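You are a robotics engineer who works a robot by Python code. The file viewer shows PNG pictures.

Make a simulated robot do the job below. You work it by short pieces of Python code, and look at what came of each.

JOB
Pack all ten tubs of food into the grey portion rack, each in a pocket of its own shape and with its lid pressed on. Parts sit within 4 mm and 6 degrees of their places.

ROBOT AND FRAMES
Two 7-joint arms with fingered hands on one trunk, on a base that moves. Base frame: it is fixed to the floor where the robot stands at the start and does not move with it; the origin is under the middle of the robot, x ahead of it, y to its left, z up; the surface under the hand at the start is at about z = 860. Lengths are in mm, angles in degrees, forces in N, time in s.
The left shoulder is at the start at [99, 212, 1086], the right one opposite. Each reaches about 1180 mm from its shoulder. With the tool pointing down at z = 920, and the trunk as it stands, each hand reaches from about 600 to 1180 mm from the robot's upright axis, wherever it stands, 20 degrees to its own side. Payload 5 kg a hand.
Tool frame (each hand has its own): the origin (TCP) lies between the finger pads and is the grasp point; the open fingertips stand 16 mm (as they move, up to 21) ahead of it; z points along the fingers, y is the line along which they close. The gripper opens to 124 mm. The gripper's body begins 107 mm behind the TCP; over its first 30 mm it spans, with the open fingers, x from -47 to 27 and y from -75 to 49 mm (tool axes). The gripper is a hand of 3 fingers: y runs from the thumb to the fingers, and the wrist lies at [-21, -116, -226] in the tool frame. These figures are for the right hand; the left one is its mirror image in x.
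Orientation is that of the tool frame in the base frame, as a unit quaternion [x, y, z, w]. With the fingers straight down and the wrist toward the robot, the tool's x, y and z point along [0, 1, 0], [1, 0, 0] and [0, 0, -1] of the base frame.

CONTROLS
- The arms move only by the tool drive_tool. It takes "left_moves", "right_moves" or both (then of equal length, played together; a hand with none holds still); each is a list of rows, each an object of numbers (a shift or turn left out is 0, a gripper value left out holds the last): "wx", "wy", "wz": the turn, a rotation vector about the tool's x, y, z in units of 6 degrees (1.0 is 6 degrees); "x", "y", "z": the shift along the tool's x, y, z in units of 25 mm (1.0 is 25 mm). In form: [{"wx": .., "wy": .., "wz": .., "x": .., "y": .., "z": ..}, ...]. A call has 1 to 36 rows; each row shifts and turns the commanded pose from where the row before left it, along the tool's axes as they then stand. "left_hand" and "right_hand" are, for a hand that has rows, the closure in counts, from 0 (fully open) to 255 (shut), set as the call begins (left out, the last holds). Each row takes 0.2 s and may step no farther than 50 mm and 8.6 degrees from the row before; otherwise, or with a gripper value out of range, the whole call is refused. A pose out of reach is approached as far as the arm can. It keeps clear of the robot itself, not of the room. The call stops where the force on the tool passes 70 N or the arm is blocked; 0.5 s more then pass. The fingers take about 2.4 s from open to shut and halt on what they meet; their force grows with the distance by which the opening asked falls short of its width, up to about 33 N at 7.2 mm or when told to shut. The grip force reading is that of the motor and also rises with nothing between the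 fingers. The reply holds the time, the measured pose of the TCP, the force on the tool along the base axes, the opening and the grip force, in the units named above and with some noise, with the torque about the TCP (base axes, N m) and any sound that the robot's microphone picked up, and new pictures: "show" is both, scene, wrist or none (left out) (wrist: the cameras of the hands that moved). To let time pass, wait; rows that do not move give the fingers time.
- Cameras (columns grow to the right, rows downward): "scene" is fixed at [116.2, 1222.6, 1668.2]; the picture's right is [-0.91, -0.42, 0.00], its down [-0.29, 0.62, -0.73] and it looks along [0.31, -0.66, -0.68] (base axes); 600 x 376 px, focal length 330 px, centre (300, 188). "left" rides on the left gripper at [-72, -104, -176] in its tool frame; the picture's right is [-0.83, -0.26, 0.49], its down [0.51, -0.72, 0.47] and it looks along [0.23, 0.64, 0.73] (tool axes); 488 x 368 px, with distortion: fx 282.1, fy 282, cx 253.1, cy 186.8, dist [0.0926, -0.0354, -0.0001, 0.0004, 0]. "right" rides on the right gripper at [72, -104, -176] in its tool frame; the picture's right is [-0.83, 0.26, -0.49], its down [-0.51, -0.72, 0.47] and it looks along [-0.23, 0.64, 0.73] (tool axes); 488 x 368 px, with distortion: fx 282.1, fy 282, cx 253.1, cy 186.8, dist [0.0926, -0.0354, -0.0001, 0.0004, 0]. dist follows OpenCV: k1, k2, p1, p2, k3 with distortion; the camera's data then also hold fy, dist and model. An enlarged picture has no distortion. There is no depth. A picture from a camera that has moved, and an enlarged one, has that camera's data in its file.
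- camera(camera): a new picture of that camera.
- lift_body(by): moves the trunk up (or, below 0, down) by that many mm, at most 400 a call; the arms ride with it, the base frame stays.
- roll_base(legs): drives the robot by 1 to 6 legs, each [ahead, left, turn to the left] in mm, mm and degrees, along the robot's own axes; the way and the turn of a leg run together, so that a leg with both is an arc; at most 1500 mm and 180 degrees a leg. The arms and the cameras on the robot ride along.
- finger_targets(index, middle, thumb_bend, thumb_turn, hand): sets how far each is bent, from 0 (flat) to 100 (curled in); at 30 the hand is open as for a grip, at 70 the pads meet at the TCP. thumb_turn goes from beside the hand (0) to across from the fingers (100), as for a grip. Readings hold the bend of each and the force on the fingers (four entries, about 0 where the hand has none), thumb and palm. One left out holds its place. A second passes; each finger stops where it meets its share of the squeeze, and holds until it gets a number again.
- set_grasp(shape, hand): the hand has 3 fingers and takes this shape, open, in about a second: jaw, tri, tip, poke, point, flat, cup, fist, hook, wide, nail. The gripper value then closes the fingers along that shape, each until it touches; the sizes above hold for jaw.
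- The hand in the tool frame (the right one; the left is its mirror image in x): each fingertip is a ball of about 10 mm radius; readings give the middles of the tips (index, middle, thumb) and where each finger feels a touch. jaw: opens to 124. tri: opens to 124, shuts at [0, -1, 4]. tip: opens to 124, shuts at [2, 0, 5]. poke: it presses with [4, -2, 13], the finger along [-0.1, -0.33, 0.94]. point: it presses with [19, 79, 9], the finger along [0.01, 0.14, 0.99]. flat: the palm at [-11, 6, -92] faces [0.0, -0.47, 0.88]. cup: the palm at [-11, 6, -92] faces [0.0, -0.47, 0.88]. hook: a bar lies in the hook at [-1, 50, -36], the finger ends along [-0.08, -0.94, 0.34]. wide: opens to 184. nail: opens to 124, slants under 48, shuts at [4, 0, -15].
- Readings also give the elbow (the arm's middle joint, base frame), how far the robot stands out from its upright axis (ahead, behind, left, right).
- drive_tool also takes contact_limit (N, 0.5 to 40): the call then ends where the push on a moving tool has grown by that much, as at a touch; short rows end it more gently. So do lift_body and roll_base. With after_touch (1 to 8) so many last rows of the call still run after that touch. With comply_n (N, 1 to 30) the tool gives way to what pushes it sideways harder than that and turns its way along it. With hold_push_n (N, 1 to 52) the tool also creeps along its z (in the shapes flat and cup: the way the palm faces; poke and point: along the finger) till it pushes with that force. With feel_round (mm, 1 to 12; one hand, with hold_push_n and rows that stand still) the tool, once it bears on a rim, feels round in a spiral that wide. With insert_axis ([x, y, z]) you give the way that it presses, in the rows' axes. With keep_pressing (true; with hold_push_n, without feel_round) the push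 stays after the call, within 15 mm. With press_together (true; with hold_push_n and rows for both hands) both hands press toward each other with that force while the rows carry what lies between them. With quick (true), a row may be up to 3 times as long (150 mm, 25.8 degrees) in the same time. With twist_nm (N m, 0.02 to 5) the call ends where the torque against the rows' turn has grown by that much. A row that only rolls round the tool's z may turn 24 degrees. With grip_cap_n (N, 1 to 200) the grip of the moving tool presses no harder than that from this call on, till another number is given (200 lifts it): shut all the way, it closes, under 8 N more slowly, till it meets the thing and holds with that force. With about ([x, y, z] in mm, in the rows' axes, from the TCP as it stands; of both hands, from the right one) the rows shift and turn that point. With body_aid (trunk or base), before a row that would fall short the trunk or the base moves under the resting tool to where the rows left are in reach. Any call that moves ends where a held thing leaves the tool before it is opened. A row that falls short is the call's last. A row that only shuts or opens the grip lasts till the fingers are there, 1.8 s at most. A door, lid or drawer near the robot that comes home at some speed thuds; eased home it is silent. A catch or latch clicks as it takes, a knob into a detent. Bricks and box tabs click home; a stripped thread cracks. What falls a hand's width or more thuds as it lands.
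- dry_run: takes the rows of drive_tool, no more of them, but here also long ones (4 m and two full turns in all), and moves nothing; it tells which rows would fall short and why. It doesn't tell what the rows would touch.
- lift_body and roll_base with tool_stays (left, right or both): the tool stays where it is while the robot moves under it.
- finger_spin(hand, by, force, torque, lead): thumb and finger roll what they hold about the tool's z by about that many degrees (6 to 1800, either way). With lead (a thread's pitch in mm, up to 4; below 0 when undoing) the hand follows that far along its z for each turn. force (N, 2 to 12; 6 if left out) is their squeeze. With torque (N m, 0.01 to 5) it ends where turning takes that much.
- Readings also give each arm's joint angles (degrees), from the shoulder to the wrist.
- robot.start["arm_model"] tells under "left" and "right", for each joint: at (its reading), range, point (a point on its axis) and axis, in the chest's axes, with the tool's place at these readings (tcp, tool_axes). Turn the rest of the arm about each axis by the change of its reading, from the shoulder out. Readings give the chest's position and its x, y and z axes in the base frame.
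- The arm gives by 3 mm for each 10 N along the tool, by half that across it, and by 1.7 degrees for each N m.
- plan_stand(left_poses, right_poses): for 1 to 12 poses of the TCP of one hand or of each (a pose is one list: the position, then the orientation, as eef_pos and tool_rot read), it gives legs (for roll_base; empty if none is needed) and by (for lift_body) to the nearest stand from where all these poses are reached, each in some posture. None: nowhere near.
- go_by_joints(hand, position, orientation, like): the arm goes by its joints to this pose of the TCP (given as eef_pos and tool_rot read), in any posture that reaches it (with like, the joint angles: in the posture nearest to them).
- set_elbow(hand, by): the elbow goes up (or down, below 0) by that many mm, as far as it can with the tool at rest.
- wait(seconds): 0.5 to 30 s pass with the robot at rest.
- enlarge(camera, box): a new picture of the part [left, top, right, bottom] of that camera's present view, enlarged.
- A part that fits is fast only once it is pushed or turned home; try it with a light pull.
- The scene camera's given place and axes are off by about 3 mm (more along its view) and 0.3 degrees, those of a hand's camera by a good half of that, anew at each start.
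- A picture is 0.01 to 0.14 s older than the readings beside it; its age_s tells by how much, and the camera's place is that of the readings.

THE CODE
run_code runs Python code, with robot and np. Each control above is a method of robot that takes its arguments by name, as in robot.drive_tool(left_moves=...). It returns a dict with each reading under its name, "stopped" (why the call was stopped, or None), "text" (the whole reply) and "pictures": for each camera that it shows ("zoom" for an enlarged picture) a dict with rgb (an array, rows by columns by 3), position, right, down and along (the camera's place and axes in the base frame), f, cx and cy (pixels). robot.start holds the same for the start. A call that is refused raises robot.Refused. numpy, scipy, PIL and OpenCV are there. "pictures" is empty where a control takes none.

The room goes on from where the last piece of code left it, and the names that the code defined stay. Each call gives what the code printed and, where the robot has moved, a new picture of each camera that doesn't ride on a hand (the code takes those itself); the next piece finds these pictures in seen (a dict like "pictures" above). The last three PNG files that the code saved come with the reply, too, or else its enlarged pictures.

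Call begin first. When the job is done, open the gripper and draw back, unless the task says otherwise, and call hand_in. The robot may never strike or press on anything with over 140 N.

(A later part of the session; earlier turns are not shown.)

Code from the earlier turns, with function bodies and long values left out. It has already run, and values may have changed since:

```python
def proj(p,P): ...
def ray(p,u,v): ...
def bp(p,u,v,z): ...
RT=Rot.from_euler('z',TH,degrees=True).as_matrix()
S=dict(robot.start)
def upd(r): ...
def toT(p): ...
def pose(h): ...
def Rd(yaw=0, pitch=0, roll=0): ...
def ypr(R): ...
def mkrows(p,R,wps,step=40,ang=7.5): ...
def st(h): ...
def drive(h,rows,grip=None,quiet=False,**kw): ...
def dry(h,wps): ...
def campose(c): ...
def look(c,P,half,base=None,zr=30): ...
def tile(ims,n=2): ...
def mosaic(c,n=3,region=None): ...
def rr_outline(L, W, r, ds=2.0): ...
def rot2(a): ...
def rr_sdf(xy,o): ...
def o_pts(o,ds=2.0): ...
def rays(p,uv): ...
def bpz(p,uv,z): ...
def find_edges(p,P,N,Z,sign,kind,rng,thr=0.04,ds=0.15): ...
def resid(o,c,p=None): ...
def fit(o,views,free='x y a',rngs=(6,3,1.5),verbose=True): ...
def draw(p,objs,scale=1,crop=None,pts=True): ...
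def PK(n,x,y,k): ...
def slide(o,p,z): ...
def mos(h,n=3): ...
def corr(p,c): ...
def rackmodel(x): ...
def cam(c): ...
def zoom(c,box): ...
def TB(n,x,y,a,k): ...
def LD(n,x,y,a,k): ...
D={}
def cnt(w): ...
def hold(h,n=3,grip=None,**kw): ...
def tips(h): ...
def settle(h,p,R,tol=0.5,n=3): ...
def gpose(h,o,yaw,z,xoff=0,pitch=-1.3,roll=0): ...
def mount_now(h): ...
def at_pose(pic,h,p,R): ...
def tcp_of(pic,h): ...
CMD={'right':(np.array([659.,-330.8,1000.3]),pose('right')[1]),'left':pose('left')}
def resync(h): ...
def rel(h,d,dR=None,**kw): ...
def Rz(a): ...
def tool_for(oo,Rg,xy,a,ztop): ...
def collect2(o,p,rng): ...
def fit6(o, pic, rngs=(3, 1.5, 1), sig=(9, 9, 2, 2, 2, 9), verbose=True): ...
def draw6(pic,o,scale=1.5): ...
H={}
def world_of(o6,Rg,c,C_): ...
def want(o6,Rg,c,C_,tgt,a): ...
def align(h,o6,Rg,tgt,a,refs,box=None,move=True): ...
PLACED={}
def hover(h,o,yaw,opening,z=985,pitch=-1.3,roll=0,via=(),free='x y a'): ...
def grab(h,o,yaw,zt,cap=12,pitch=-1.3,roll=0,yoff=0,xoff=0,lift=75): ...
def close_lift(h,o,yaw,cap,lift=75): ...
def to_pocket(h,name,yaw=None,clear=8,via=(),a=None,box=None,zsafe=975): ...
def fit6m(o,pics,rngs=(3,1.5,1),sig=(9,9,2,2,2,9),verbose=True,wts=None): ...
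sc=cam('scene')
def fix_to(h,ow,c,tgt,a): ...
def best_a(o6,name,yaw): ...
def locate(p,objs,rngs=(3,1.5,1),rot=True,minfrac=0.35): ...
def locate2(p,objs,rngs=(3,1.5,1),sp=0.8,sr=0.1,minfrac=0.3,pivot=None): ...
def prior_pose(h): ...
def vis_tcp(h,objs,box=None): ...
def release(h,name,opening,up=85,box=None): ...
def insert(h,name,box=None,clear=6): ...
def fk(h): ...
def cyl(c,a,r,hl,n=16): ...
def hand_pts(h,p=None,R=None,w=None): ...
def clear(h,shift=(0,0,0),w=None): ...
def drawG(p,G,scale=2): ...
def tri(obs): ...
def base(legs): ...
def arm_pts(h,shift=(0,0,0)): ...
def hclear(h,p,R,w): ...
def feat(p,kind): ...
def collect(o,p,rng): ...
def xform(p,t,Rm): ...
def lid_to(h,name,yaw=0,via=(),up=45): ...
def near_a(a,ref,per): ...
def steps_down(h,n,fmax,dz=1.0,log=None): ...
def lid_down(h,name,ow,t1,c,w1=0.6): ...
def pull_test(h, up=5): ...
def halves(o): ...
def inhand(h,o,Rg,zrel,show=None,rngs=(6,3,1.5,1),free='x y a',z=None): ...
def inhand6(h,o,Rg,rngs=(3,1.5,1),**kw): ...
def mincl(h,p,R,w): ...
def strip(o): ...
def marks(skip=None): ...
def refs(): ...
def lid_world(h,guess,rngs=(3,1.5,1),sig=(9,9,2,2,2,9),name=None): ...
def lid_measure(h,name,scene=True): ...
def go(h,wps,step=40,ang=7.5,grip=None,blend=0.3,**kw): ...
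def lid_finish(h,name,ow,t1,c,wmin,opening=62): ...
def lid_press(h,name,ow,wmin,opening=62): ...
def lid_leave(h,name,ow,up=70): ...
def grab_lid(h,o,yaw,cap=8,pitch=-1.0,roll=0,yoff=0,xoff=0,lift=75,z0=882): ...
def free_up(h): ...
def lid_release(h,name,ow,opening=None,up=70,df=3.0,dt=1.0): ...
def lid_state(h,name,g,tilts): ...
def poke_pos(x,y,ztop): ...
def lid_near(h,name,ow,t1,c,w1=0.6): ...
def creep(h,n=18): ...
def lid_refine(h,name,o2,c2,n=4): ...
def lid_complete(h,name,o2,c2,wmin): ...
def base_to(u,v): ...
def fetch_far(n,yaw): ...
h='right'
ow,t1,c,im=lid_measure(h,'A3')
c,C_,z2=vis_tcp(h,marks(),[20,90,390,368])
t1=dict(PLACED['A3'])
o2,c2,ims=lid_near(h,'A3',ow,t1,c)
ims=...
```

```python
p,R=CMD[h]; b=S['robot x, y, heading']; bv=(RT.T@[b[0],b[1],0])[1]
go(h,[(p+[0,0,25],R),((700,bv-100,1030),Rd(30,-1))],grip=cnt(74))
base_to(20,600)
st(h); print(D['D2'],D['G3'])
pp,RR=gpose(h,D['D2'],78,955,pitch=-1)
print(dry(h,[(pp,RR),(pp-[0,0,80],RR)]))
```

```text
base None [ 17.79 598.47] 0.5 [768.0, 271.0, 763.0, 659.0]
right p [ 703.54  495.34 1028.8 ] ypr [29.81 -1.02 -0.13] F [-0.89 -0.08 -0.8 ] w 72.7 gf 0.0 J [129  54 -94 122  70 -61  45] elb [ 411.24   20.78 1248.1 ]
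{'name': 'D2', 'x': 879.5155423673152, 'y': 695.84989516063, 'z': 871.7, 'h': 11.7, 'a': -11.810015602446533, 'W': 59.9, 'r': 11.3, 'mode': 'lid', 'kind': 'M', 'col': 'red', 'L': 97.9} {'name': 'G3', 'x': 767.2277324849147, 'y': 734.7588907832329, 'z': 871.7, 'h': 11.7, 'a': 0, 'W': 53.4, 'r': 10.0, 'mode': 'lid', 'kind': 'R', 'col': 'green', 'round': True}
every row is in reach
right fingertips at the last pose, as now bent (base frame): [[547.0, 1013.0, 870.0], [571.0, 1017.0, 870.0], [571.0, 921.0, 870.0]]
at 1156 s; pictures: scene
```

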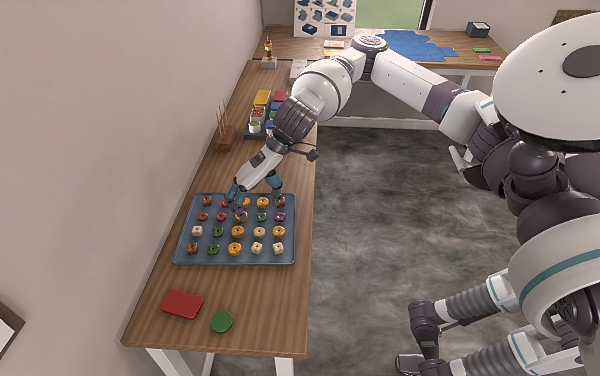

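```python
o,im1=hover(h,D['D2'],78,73,z=965,pitch=-1,via=[((850,660,1020),Rd(70,-1))])
zs=look('scene',(850,680,870),(110,70),sc,10)
import PIL.ImageDraw as ID
im=draw(zs,[o],2); d=ID.Draw(im)
for v in range(600,680,10):
    uv=proj(zs,np.array([[u,v,875.] for u in (800,950)]))*2; d.line([tuple(uv[0]),tuple(uv[1])],fill=(255,255,0)); d.text(tuple(uv[0]),str(v))
im.save('b.png'); im1.save('a.png'); print(tips(h))
```

```text
right p [874.91 696.38 963.8 ] ypr [78.12 -0.9  -0.19] F [-0.15  0.17 -0.4 ] w 72.7 gf 0.0 J [116  21 -86  71 105 -58 -32] elb [ 561.94  255.15 1177.5 ]
D2 x=882.6 y=698.2 z=871.7 a=-11.9 L=97.9 W=59.9 r=11.3 h=11.7 | inl ['113/142'] med 0.10
[[877.04 743.83 959.51]
 [900.18 739.67 959.5 ]
 [865.27 649.53 958.85]]
at 1160 s; pictures: scene, b.png, a.png
```

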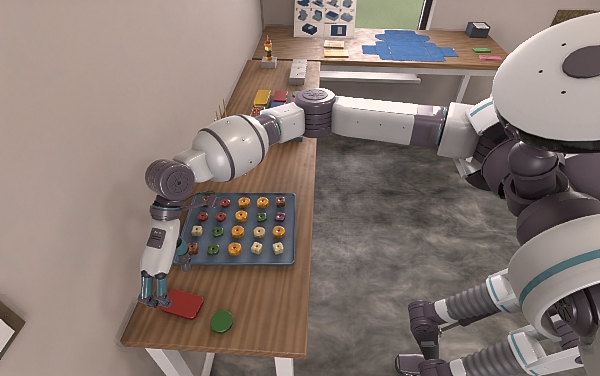

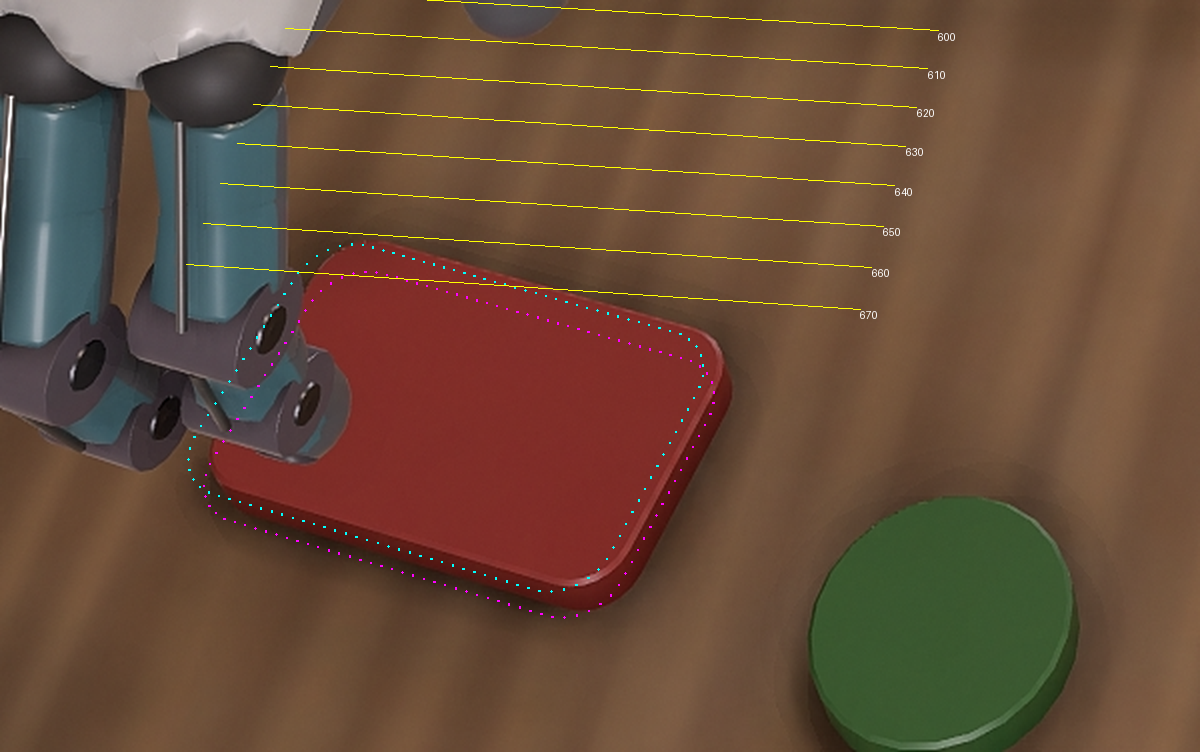

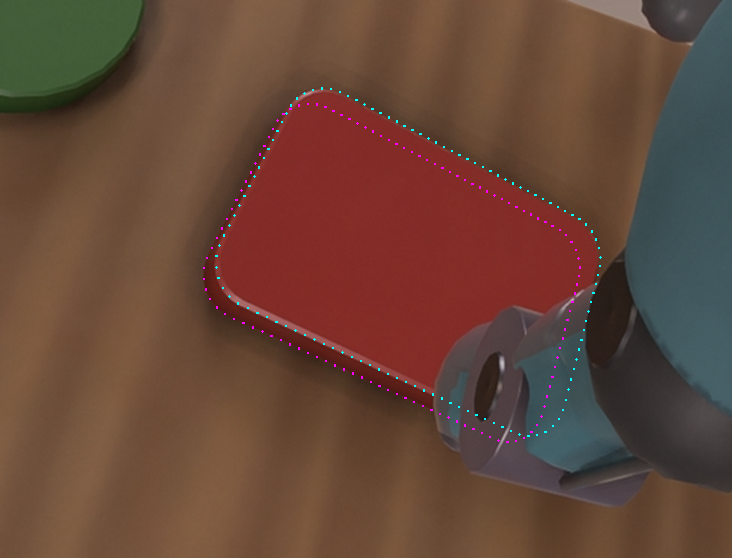

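```python
im2=grab_lid(h,o,o['a']+90,cap=8)
if im2 is not None: im2.save('a.png'); print(H[h]['o']['t6'],H[h]['o']['tilt'])
```

```text
Fz [-0.1  0.1 -0.7  0.3  0.2  0.3  0.1  0.5  2. ] last [ 0.66 -0.25  1.95]
right p [880.43 698.4  875.5 ] ypr [78.12 -0.8  -0.07] F [-0.38  0.68  2.5 ] w 72.7 gf 0.0 J [111  20 -88  68 104 -54 -36] elb [ 562.43  264.63 1132.2 ]
tips [871.14 871.08 870.63]
right p [880.32 698.12 875.6 ] ypr [78.   -0.68 -0.06] F [-0.61 -0.73  3.1 ] w 55.1 gf 7.9 J [111  20 -88  68 104 -54 -36] elb [ 562.43  264.63 1132.2 ]
[4.8, 2.3, 0.0, 0.0, 9.3, 0.0] [[9.2, 27.0, 5.5], [-16.2, 26.9, 5.2], [0.8, -36.1, 7.1]]
D2 x=-4.1 y=-1.3 z=-3.1 a=-89.7 L=97.9 W=59.9 r=11.3 h=11.7 | inl ['81/142'] med 0.15
weight [0.33, 0.08, -0.38] [5.1, 2.2, 0.0, 0.0, 7.3, 0.1]
  fit6 D2 t [-2.32 -1.44 -5.19] a -89.65 tilt_y 1.11 tilt_x 1.15 inl 75/142 med 0.08
[-2.32 -1.44 -5.19] [1.11 1.15]
at 1176 s; pictures: scene, a.png
```

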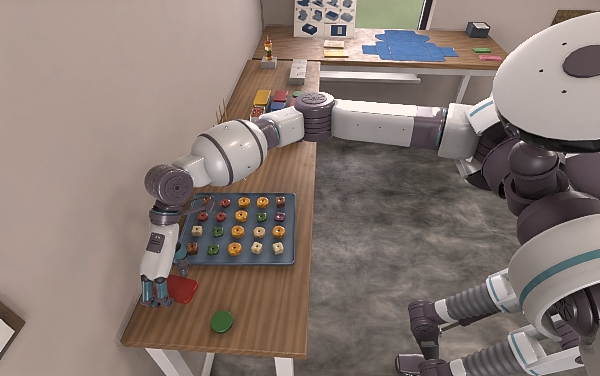

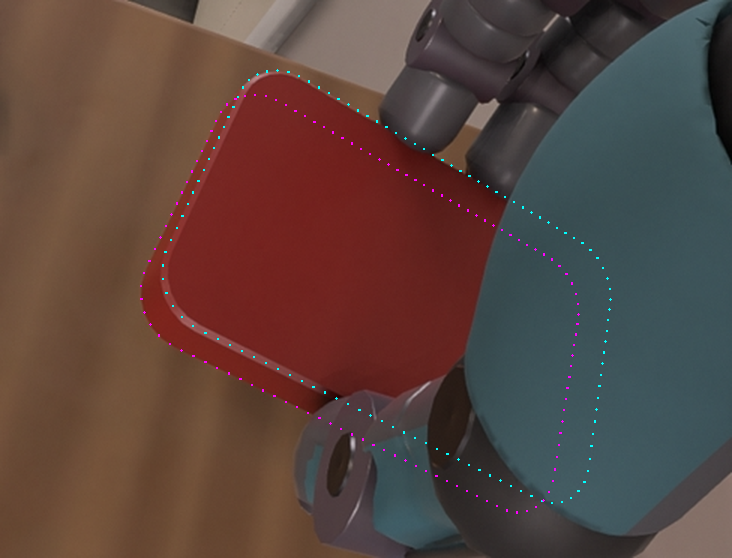

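```python
p,R=CMD[h]
go(h,[(p+[-20,0,60],R),((700,560,1020),Rz(30)@H[h]['Rg'])],step=30,ang=6)
base_to(20,-100)
st(h)
lid_to(h,'A2',0,via=[((760,-184,1010),H[h]['Rg'])])
ow,t1,c,im=lid_measure(h,'A2')
tile(im).save('b.png')
```

```text
base None [ 29.28 -89.99] 0.40000000000000213 [759.0, 270.0, 762.0, 616.0]
right p [ 704.75 -130.55 1022.6 ] ypr [29.92 -0.62 -0.03] F [ 0.67  0.06 -0.2 ] w 54.6 gf 7.8 J [129  47 -96 121  67 -62  53] elb [ 459.66 -624.69 1260.5 ]
right p [ 824.58 -182.99  979.4 ] ypr [-0.46 -0.64 -0.12] F [ 0.45 -0.5  -0.8 ] w 52.8 gf 8.0 J [128  42 -98 107  58 -72  74] elb [ 493.14 -588.3  1235.7 ]
  vis: ['rack', 'R1', 'M2', 'Y1', 'B1', 'G1'] med 0.10 corr [-2.06 -0.58 -0.57 -0.02  0.    0.02]
  fit6m D2 t [ 821.14 -185.49  971.22] a -90.16 tilt_y -0.83 tilt_x -1.60 ['68/142 0.09', '91/142 0.30']
M2 x=823.7 y=-183.9 z=916.5 a=89.7 L=91.0 W=53.1 r=7.9 | inl ['57/134'] med 0.03
M2 x=824.0 y=-183.7 z=916.5 a=89.9 L=91.0 W=53.1 r=7.9 | inl ['105/134'] med 0.25
  earlier 823.4 -184.1 89.9
  in hand [-2.18 -1.66 -6.48] was [-2.32 -1.44 -5.19]
at 1188 s; pictures: scene, b.png
```

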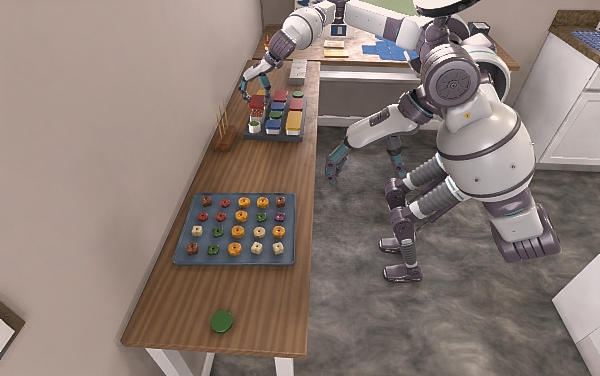

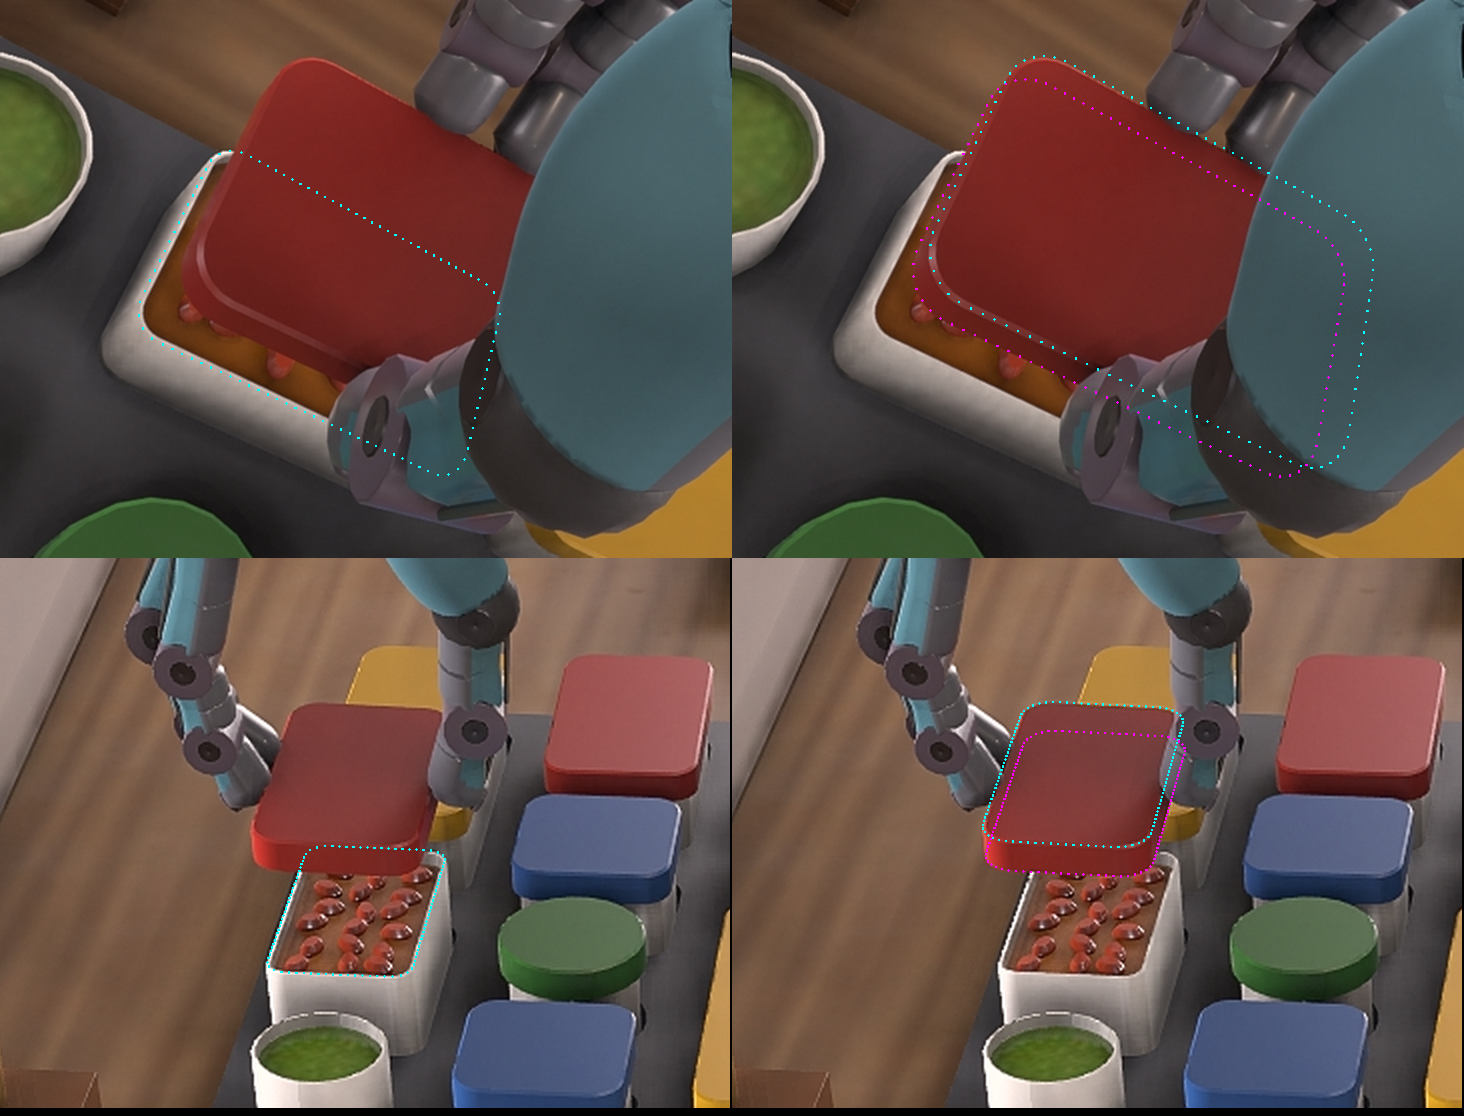

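```python
o2,c2,ims=lid_near(h,'A2',ow,t1,c)
tile(ims).save('a.png')
```

```text
move [2.52 1.34 0.01] rot [ 1.6   0.83 -0.08]
  vis: ['rack', 'R1', 'B1', 'G1'] med 0.13 corr [-1.71  0.02 -0.11  0.01 -0.01  0.01]
  fit6m D2 t [ 824.04 -183.48  930.84] a -89.47 tilt_y 0.15 tilt_x 1.44 ['73/142 0.13', '108/142 0.22']
  near: lid - tub [0.48 0.49] z 2.6
at 1192 s; pictures: scene, a.png
```

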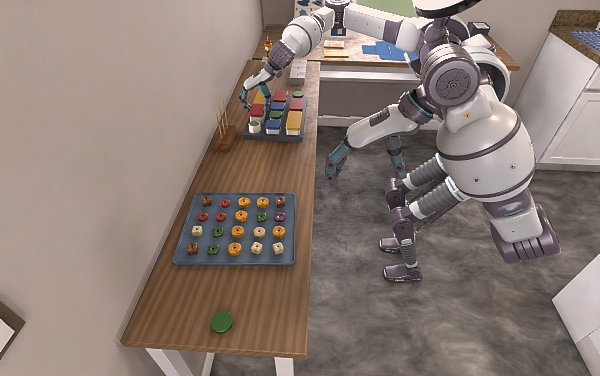

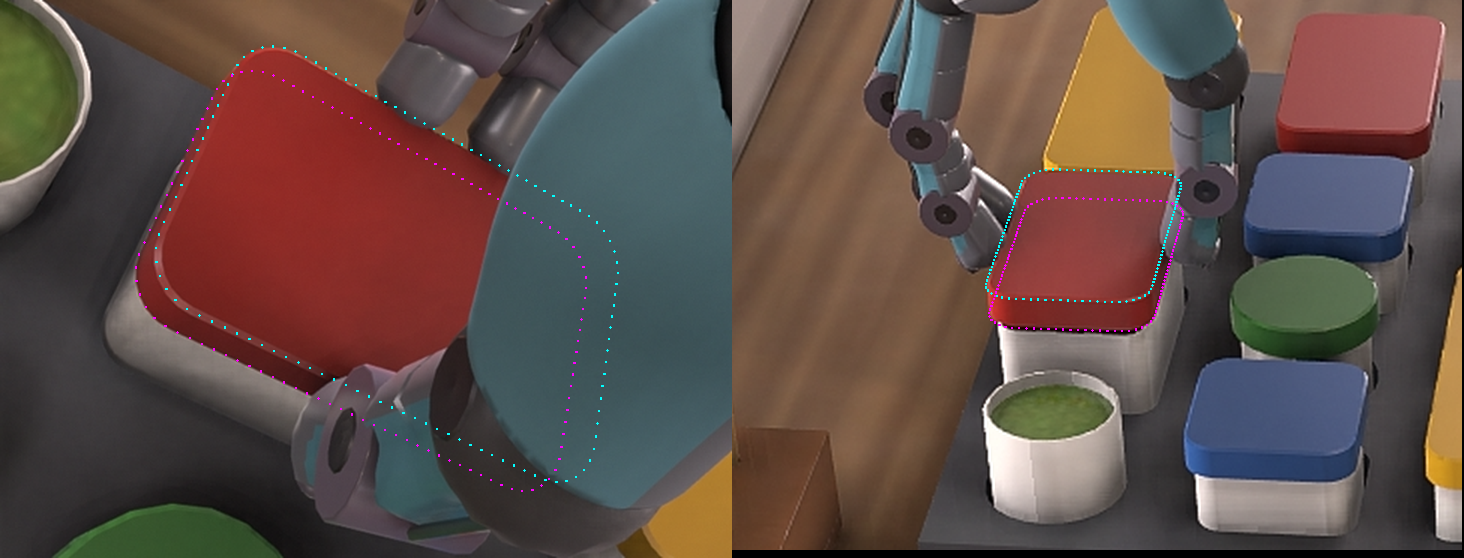

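```python
ims=lid_complete(h,'A2',o2,c2,1.2)
if ims: tile(ims).save('a.png')
```

```text
fix [-0.47 -0.43 -0.02] yaw -0.76
  vis: ['rack', 'R1', 'Y1', 'B1', 'G1'] med 0.13 corr [-1.8   0.74  0.09  0.02 -0.01 -0.01]
  fit6m D2 t [ 823.55 -183.27  930.84] a -90.32 tilt_y 0.34 tilt_x 1.04 ['78/142 0.07', '111/142 0.21']
  near: lid - tub [-0.02  0.7 ]
  fix [-0.   -0.63 -0.01] yaw 0.09
  vis: ['rack', 'R1', 'Y1', 'B1', 'G1'] med 0.12 corr [-2.51 -0.02 -0.17 -0.01 -0.01  0.03]
  fit6m D2 t [ 822.59 -184.34  930.94] a -91.85 tilt_y 0.44 tilt_x 0.18 ['74/142 0.08', '102/142 0.21']
  near: lid - tub [-0.97 -0.37]
  fix [0.91 0.43 0.01] yaw 1.63
  vis: ['rack', 'R1', 'B1', 'G1'] med 0.20 corr [-1.71  0.22 -0.06  0.02 -0.01  0.01]
  fit6m D2 t [ 824.4  -183.86  930.99] a -90.30 tilt_y -0.31 tilt_x 0.21 ['77/142 0.07', '107/142 0.23']
  near: lid - tub [0.83 0.11]
  fix [-0.82 -0.1  -0.01] yaw 0.07
  vis: ['rack', 'R1', 'B1', 'G1'] med 0.18 corr [-2.08  0.14 -0.34  0.    0.    0.04]
  fit6m D2 t [ 823.22 -184.49  930.96] a -89.51 tilt_y 0.28 tilt_x 0.14 ['73/142 0.07', '109/142 0.21']
  near: lid - tub [-0.35 -0.52]
  Fz [-0.  -0.4 -0.2 -0.3 -0.4  0.4  1.7 -0.1 -0.1 -0.2 -0.5 -0.2  1.3  1.9  4.2  5.8  7.1] last [-0.02 -0.02  7.12] travel 14.8
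  Fz [ 6.9  8.1  9.9 11.1 12.  12.6 14.  14.1 15.9 17.7] last [ 0.22 -1.08 17.7 ]
  [10.2, 5.5, 0.1, 0.1, 15.8, 0.0] 52.9 travel 16.7
  pull: bears 2.23 N
STOPPED: stopped in row 13 (right hand): the force on the tool changed by as much as was asked; the commanded pose now lies on the row's line, as far along as the tool got
  back down [0.53, 0.15, -0.13]
  bend [54.0, 54.0, 52.0, 100.0] [[9.9, 34.8, 4.7], [-16.6, 34.5, 4.3], [0.9, -40.3, 4.1]] [4.4, 2.5, 0.0, 0.0, 6.7, 0.0]
  after [51.0, 51.0, 51.0, 100.0] [[9.3, 39.4, 5.5], [-15.8, 38.3, 4.3], [-0.4, -40.6, 3.9]] [0.0, 0.1, 0.0, 0.0, 0.7, 0.0] [-1.64, -1.1, 0.27] [None, None, [-0.8, -30.8, 4.2]]
  vis: ['rack', 'R1', 'Y1', 'B1', 'G1'] med 0.11 corr [-1.67  0.13 -0.37 -0.02  0.01  0.02]
  fit6m D2 t [ 824.3  -183.46  919.17] a -89.74 tilt_y 0.13 tilt_x 0.07 ['109/142 0.06', '131/142 0.30']
  lid off pocket 1.1 0.8 top 919.2
at 1241 s; pictures: scene, a.png
```

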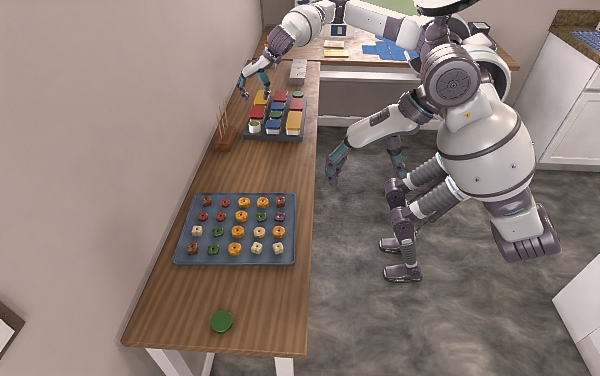

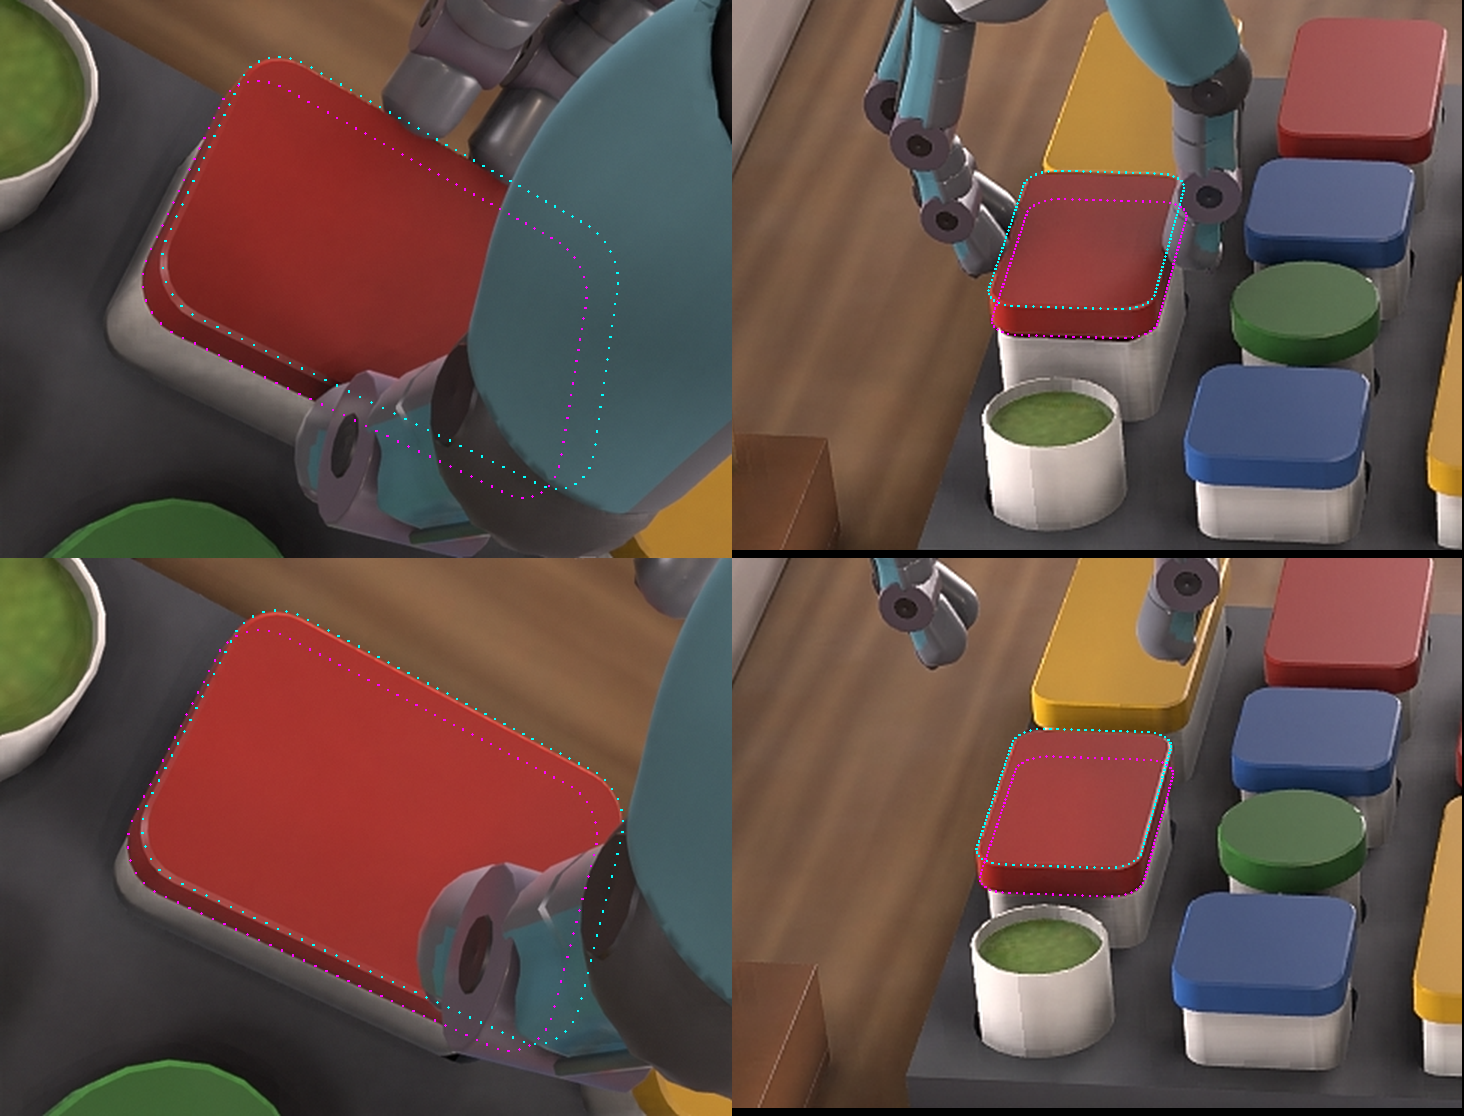

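```python
rel(h,(-20,0,25),quiet=True)
ims=fetch_far('G3',70)
if ims: tile(ims).save('a.png'); print(H[h]['o']['t6'],H[h]['o']['tilt'])
```

```text
base None [ 19.6  605.28] 0.7000000000000028 [758.0, 274.0, 764.0, 659.0]
right p [766.79 734.56 953.3 ] ypr [69.98 -1.03 -0.13] F [0.33 0.3  0.2 ] w 67.3 gf 0.0 J [120  26 -92  93  91 -50  -3] elb [ 545.72  220.05 1192.5 ]
G3 x=768.4 y=736.9 z=871.7 a=0.0 W=53.4 r=10.0 h=11.7 | inl ['76/80'] med 0.07
  Fz [ 0.1 -0.   0.4 -0.2 -0.  -0.   1.   2.6] last [0.08 0.01 2.64]
right p [766.65 738.05 877.1 ] ypr [70.09 -0.92 -0.01] F [0.07 0.72 3.3 ] w 67.9 gf 0.1 J [116  25 -94  92  87 -46  -3] elb [ 546.26  227.47 1150.7 ]
tips [872.5  872.6  871.99]
right p [766.62 737.96 877.  ] ypr [69.98 -1.03 -0.01] F [ 0.06 -0.13  2.6 ] w 42.9 gf 7.9 J [116  25 -94  92  87 -46  -3] elb [ 546.26  227.47 1150.7 ]
[4.8, 3.9, 0.0, 0.0, 10.1, 0.0] [[6.9, 20.2, 5.8], [-13.0, 20.8, 6.3], [-0.1, -33.1, 7.0]]
G3 x=-4.8 y=-2.0 z=-3.9 a=-70.0 W=53.4 r=10.0 h=11.7 | inl ['49/80'] med 0.33
weight [0.05, 0.1, 0.1] [4.7, 3.5, 0.0, 0.0, 8.0, 0.0]
  fit6 G3 t [-3.45 -2.   -5.86] a -69.99 tilt_y 2.08 tilt_x -0.44 inl 40/80 med 0.09
[-3.45 -2.   -5.86] [ 2.08 -0.44]
at 1270 s; pictures: scene, a.png
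```

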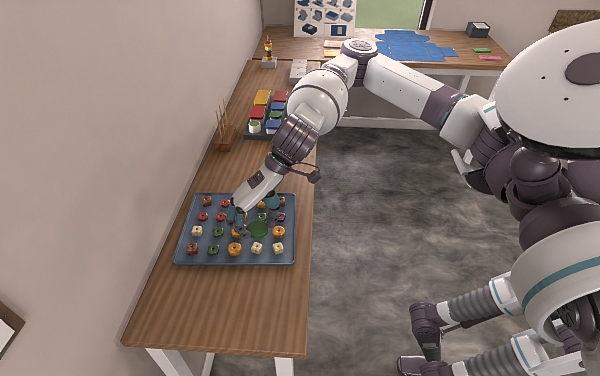

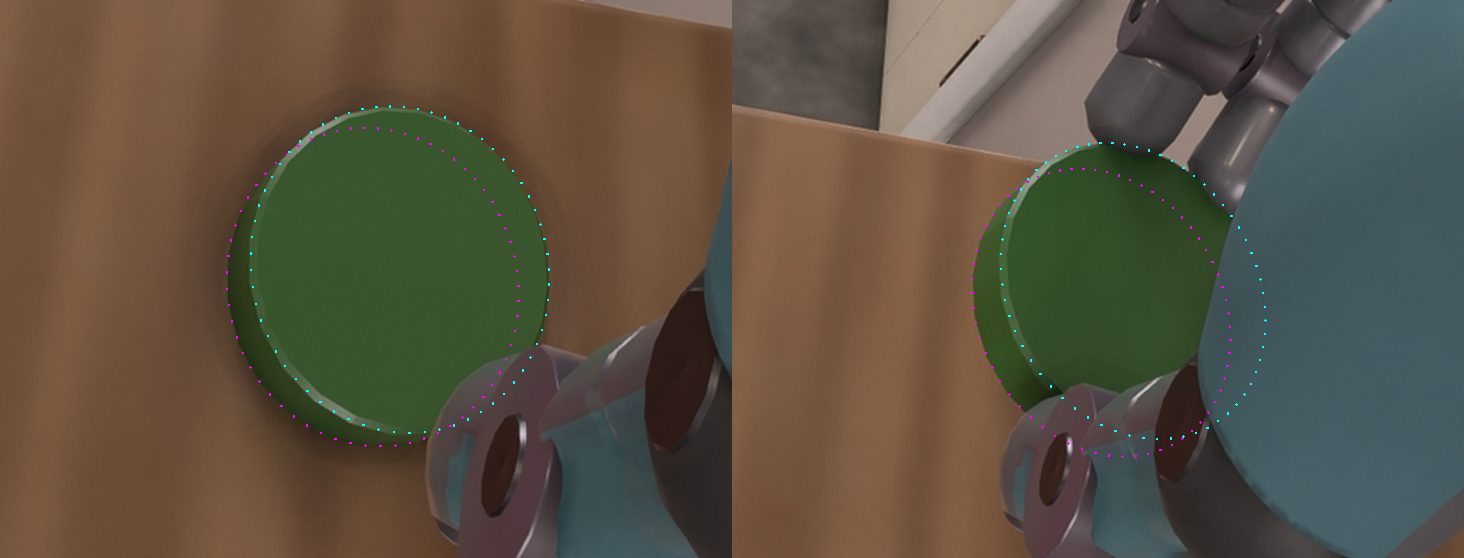

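```python
base_to(20,-60)
st(h)
lid_to(h,'A1',0,via=[((750,-90,1005),H[h]['Rg'])])
ow,t1,c,im=lid_measure(h,'A1')
tile(im).save('b.png')
```

```text
base None [ 12.68 -66.3 ] 0.8000000000000007 [761.0, 274.0, 764.0, 618.0]
right p [ 699.3 -105.  1019.8] ypr [30.32 -1.23 -0.06] F [ 0.15 -0.17  0.1 ] w 42.0 gf 8.1 J [130  47 -95 121  68 -62  51] elb [ 449.95 -598.76 1250.7 ]
right p [827.11 -85.27 979.6 ] ypr [-0.05 -0.99 -0.02] F [-0.13  0.48 -0.8 ] w 42.0 gf 7.5 J [127  34 -97 103  57 -74  76] elb [ 516.71 -505.7  1241.3 ]
  vis: ['rack', 'R1', 'D2', 'B1'] med 0.13 corr [-0.99  1.05  0.16 -0.    0.01  0.01]
  fit6m G3 t [822.02 -89.24 972.26] a -69.90 tilt_y 1.01 tilt_x 1.08 ['29/80 0.13', '63/80 0.12']
R1 x=822.0 y=-90.5 z=916.5 a=90.0 W=46.8 r=8.0 | inl ['34/72'] med 0.10
R1 x=822.3 y=-90.2 z=916.5 a=90.0 W=46.8 r=8.0 | inl ['67/72'] med 0.21
  earlier 822.4 -90.5 90.0
  in hand [-3.19 -2.43 -6.62] was [-3.45 -2.   -5.86]
at 1280 s; pictures: scene, b.png
```

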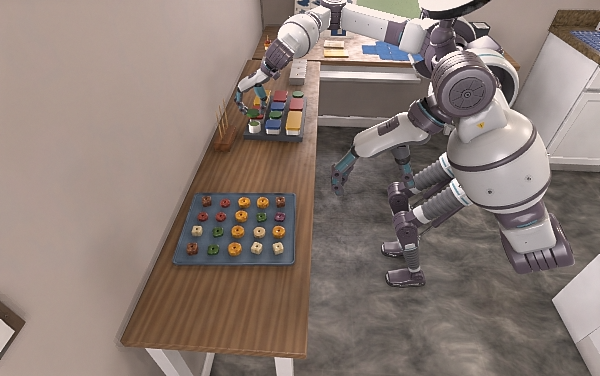

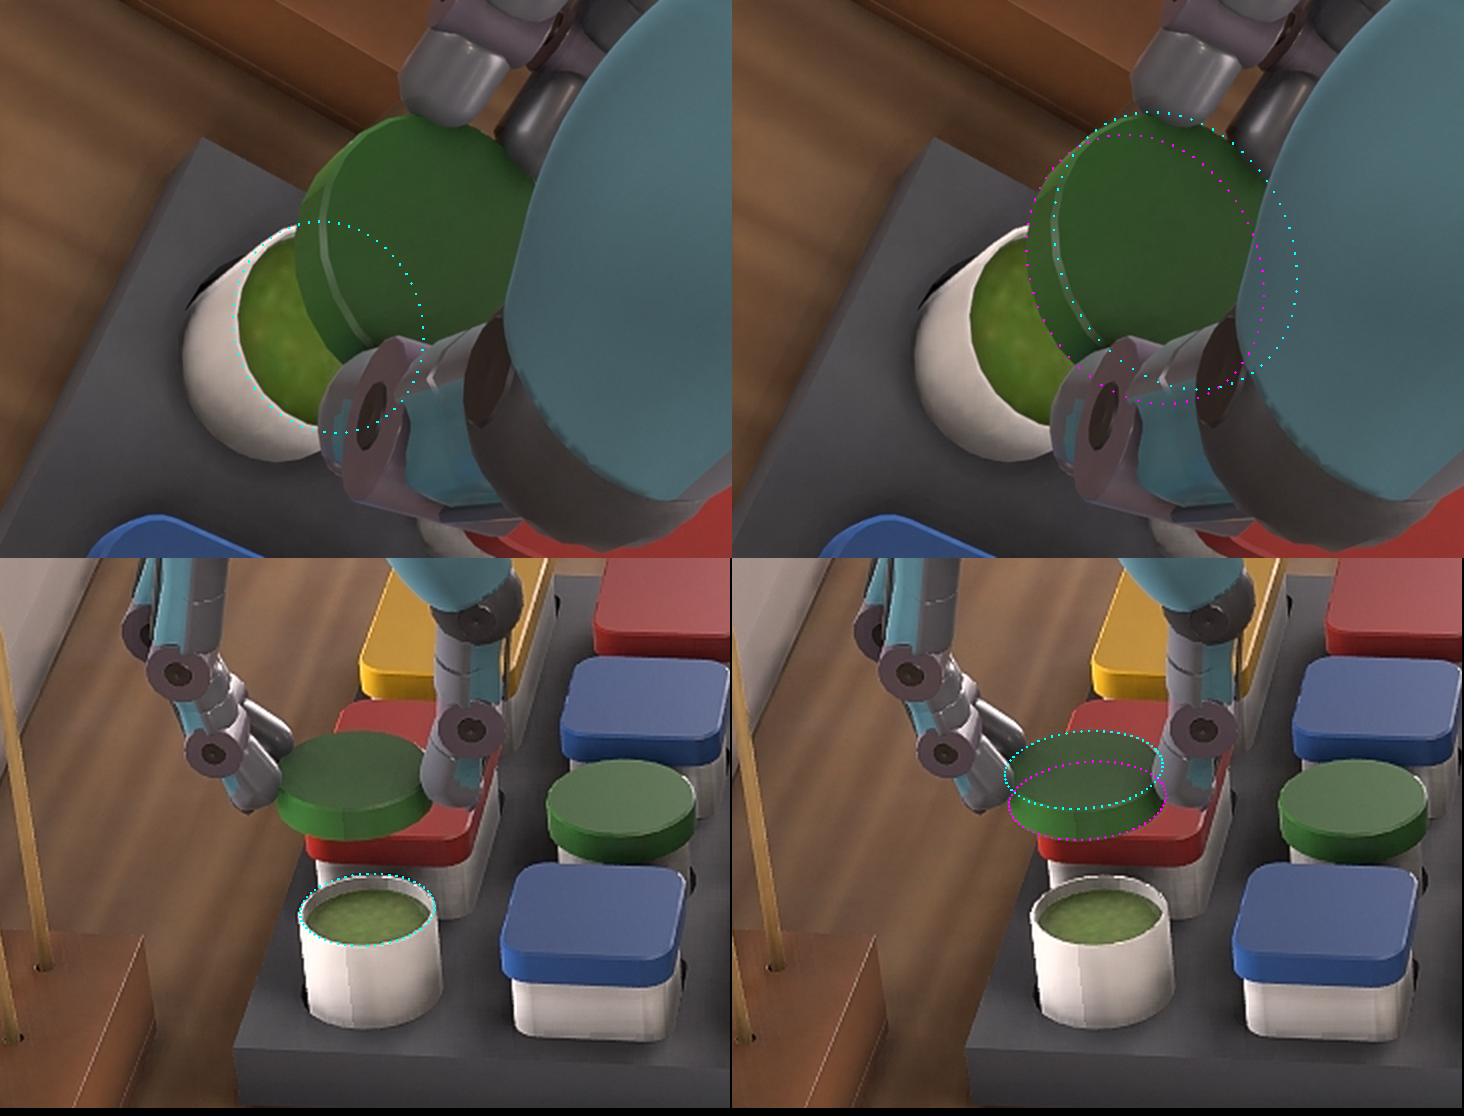

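```python
o2,c2,ims=lid_near(h,'A1',ow,t1,c)
tile(ims).save('a.png')
```

```text
move [ 0.02 -1.11  0.01] rot [-1.08 -1.01 -0.01]
  vis: ['rack', 'D2', 'B1'] med 0.20 corr [-1.22  0.19  1.18 -0.05 -0.01 -0.01]
  fit6m G3 t [821.33 -91.49 931.71] a -69.90 tilt_y -0.10 tilt_x -1.72 ['39/80 0.10', '62/80 0.19']
  near: lid - tub [-0.83 -1.01] z 3.5
at 1285 s; pictures: scene, a.png
```

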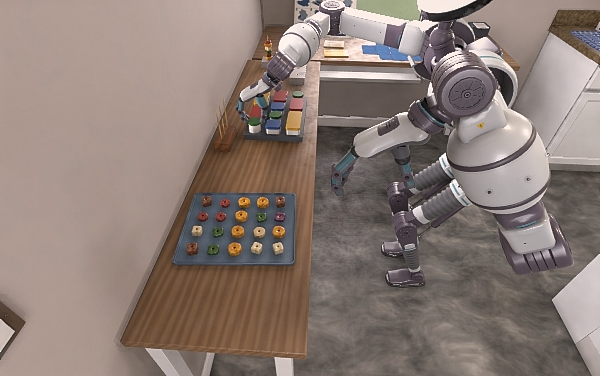

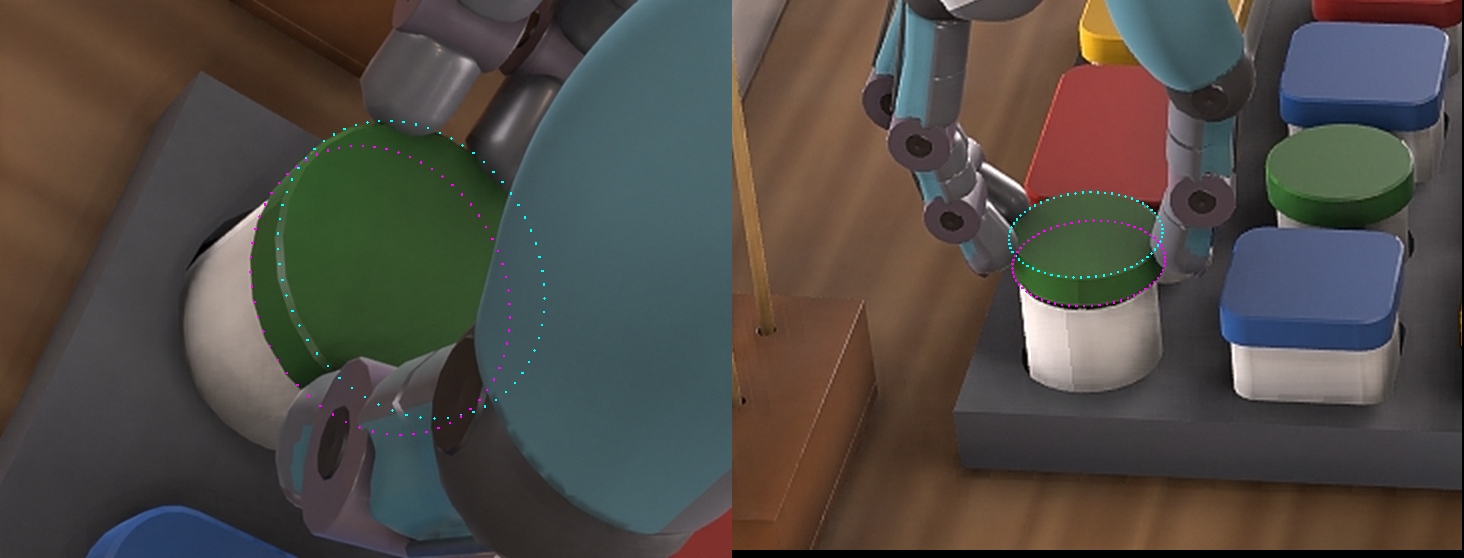

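```python
rel(h,(0,0,-1.2),quiet=True); H[h]['z0']=CMD[h][0][2]; o2=dict(o2,z=o2['z']-1.2,t6=o2['t6']-[0,0,1.2]); c2=c2-[0,0,1.2]
ims=lid_complete(h,'A1',o2,c2,0.6)
if ims: tile(ims).save('a.png')
```

```text
fix [0.84 0.92 0.04] yaw 0.00
  vis: ['rack', 'D2', 'B1'] med 0.17 corr [-0.25  0.33  1.28 -0.04 -0.02  0.02]
  fit6m G3 t [822.82 -90.51 930.81] a -69.90 tilt_y -0.09 tilt_x -0.44 ['39/80 0.13', '61/80 0.27']
  near: lid - tub [ 0.66 -0.03]
  fix [-0.66  0.01  0.01] yaw 0.00
  vis: ['rack', 'D2', 'B1'] med 0.14 corr [ 0.24  0.34  1.34 -0.04 -0.02  0.03]
  fit6m G3 t [822.72 -90.51 930.82] a -69.90 tilt_y 0.06 tilt_x -0.43 ['40/80 0.07', '61/80 0.26']
  near: lid - tub [ 0.57 -0.03]
  fix [-0.57  0.01  0.01] yaw 0.00
  vis: ['rack', 'D2', 'B1'] med 0.14 corr [-0.29  0.38  1.38 -0.05 -0.01  0.  ]
  fit6m G3 t [821.74 -90.39 930.79] a -69.90 tilt_y -0.07 tilt_x -0.12 ['40/80 0.10', '60/80 0.27']
  near: lid - tub [-0.42  0.08]
  Fz [-0.2 -0.4  0.2 -0.1  0.1 -0.1  0.2  0.   0.3  1.2  1.8  1.3  2.   3.9  5.8  7.2] last [0.71 0.02 7.16] travel 10.8
  Fz [ 7.7  9.2 10.1 12.4 13.  14.  15.8 17.  17.9] last [ 0.88 -0.15 17.92]
  [11.7, 8.7, 0.0, 0.0, 17.3, 0.0] 43.3 travel 14.0
  pull: bears 0.92 N
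STOPPED: stopped in row 13 (right hand): the force on the tool changed by as much as was asked; the commanded pose now lies on the row's line, as far along as the tool got
  back down [-0.15, -0.12, 1.4]
  bend [59.0, 59.0, 55.0, 100.0] [[8.0, 26.6, 4.8], [-16.6, 27.1, 4.8], [0.2, -37.9, 3.9]] [4.2, 4.2, 0.0, 0.0, 7.2, 0.0]
  after [56.0, 56.0, 54.0, 100.0] [[8.7, 30.9, 5.6], [-15.2, 31.3, 4.4], [-0.6, -37.0, 3.8]] [1.0, 1.8, 0.1, 0.1, 3.2, 0.0] [-1.19, -0.41, 0.96] [[6.5, 23.1, 6.8], [-13.0, 24.1, 7.1], [-0.8, -27.9, 4.8]]
  STILL TOUCHING
at 1328 s; pictures: scene, a.png
```

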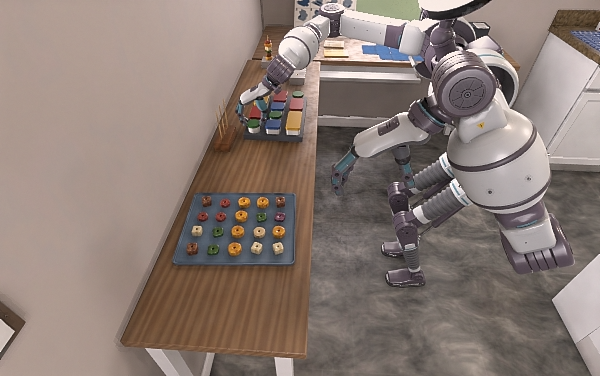

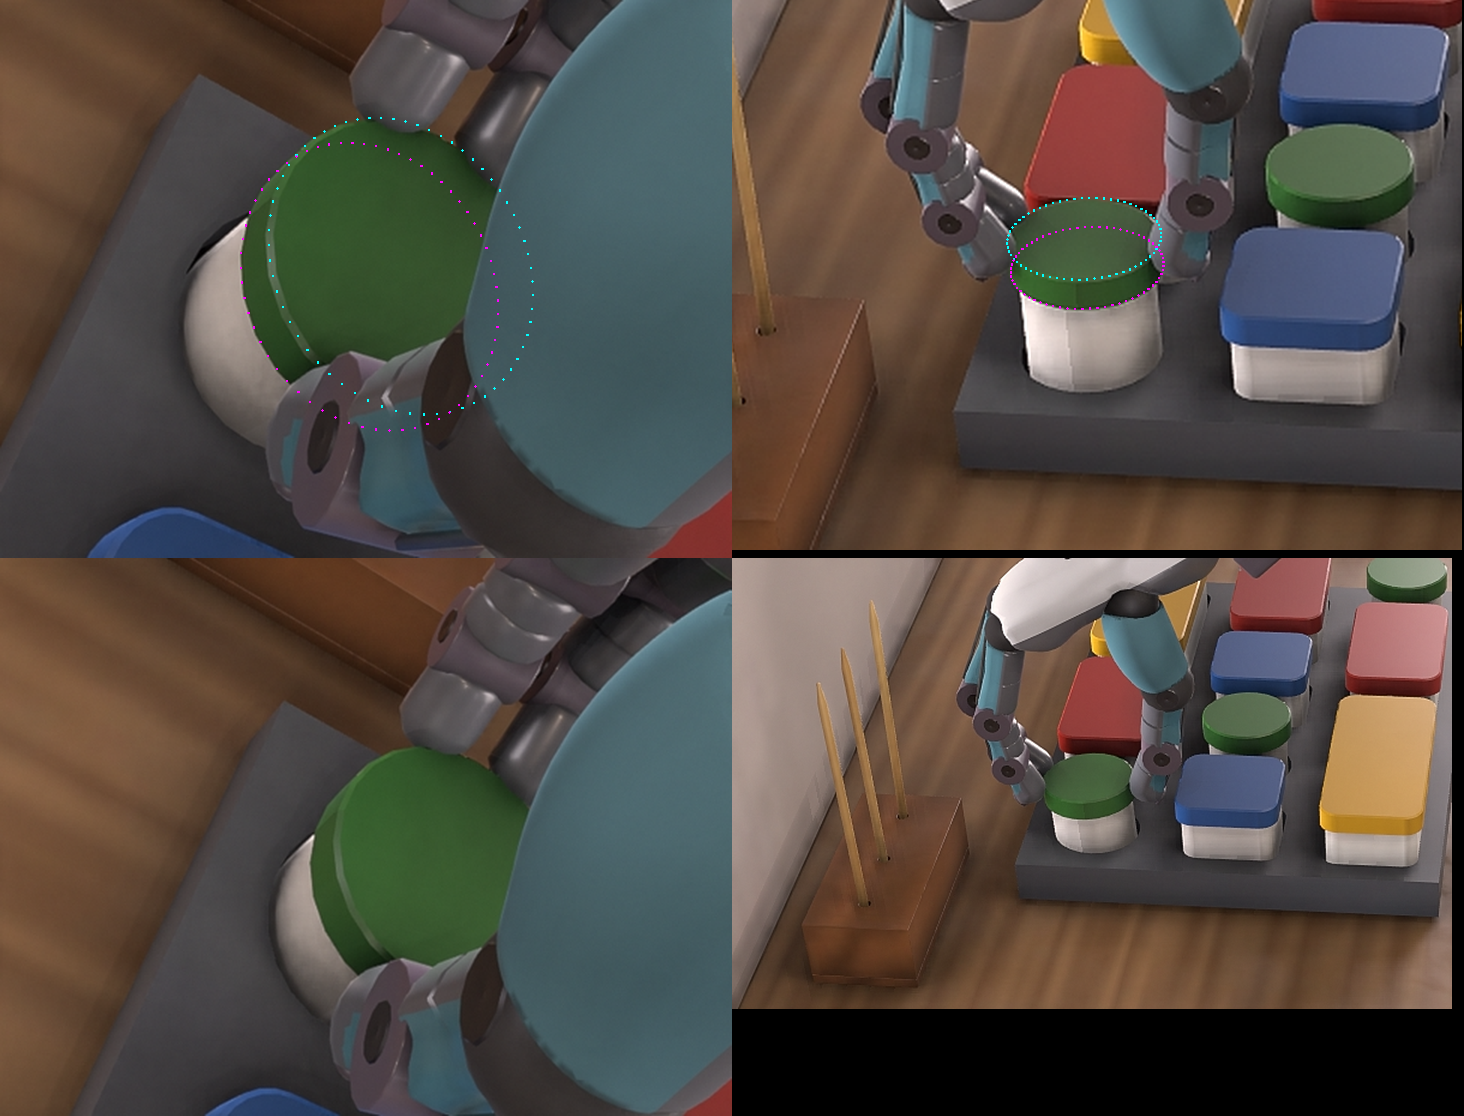

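```python
r=upd(robot.finger_targets(index=53.5,middle=53.5,thumb_bend=52.5,hand=h)); hold(h,3)
print(S[h+'_bend'],S[h+'_fingertips'],S[h+'_finger forces'],S[h+'_mean force'],S.get(h+'_touch'))
if max(S[h+'_finger forces'])<1.5:
    ims=lid_leave(h,'A1',H[h]['o2'])
    if ims: tile(ims).save('a.png')
```

```text
[52.0, 53.0, 52.0, 100.0] [[7.3, 36.6, 6.1], [-16.2, 35.7, 5.5], [0.3, -39.8, 4.2]] [0.0, 0.0, 0.0, 0.0, 0.2, 0.0] [-0.44, -0.22, -0.14] [None, None, [-2.7, -28.9, 5.1]]
  vis: ['rack', 'D2', 'B1'] med 0.11 corr [ 0.14  1.06 -0.08  0.02 -0.01  0.01]
  fit6m G3 t [824.52 -89.9  919.36] a -69.90 tilt_y -0.04 tilt_x -0.09 ['65/80 0.09', '66/80 0.24']
  lid off pocket 1.1 -0.2 top 919.4
at 1333 s; pictures: scene, a.png
```

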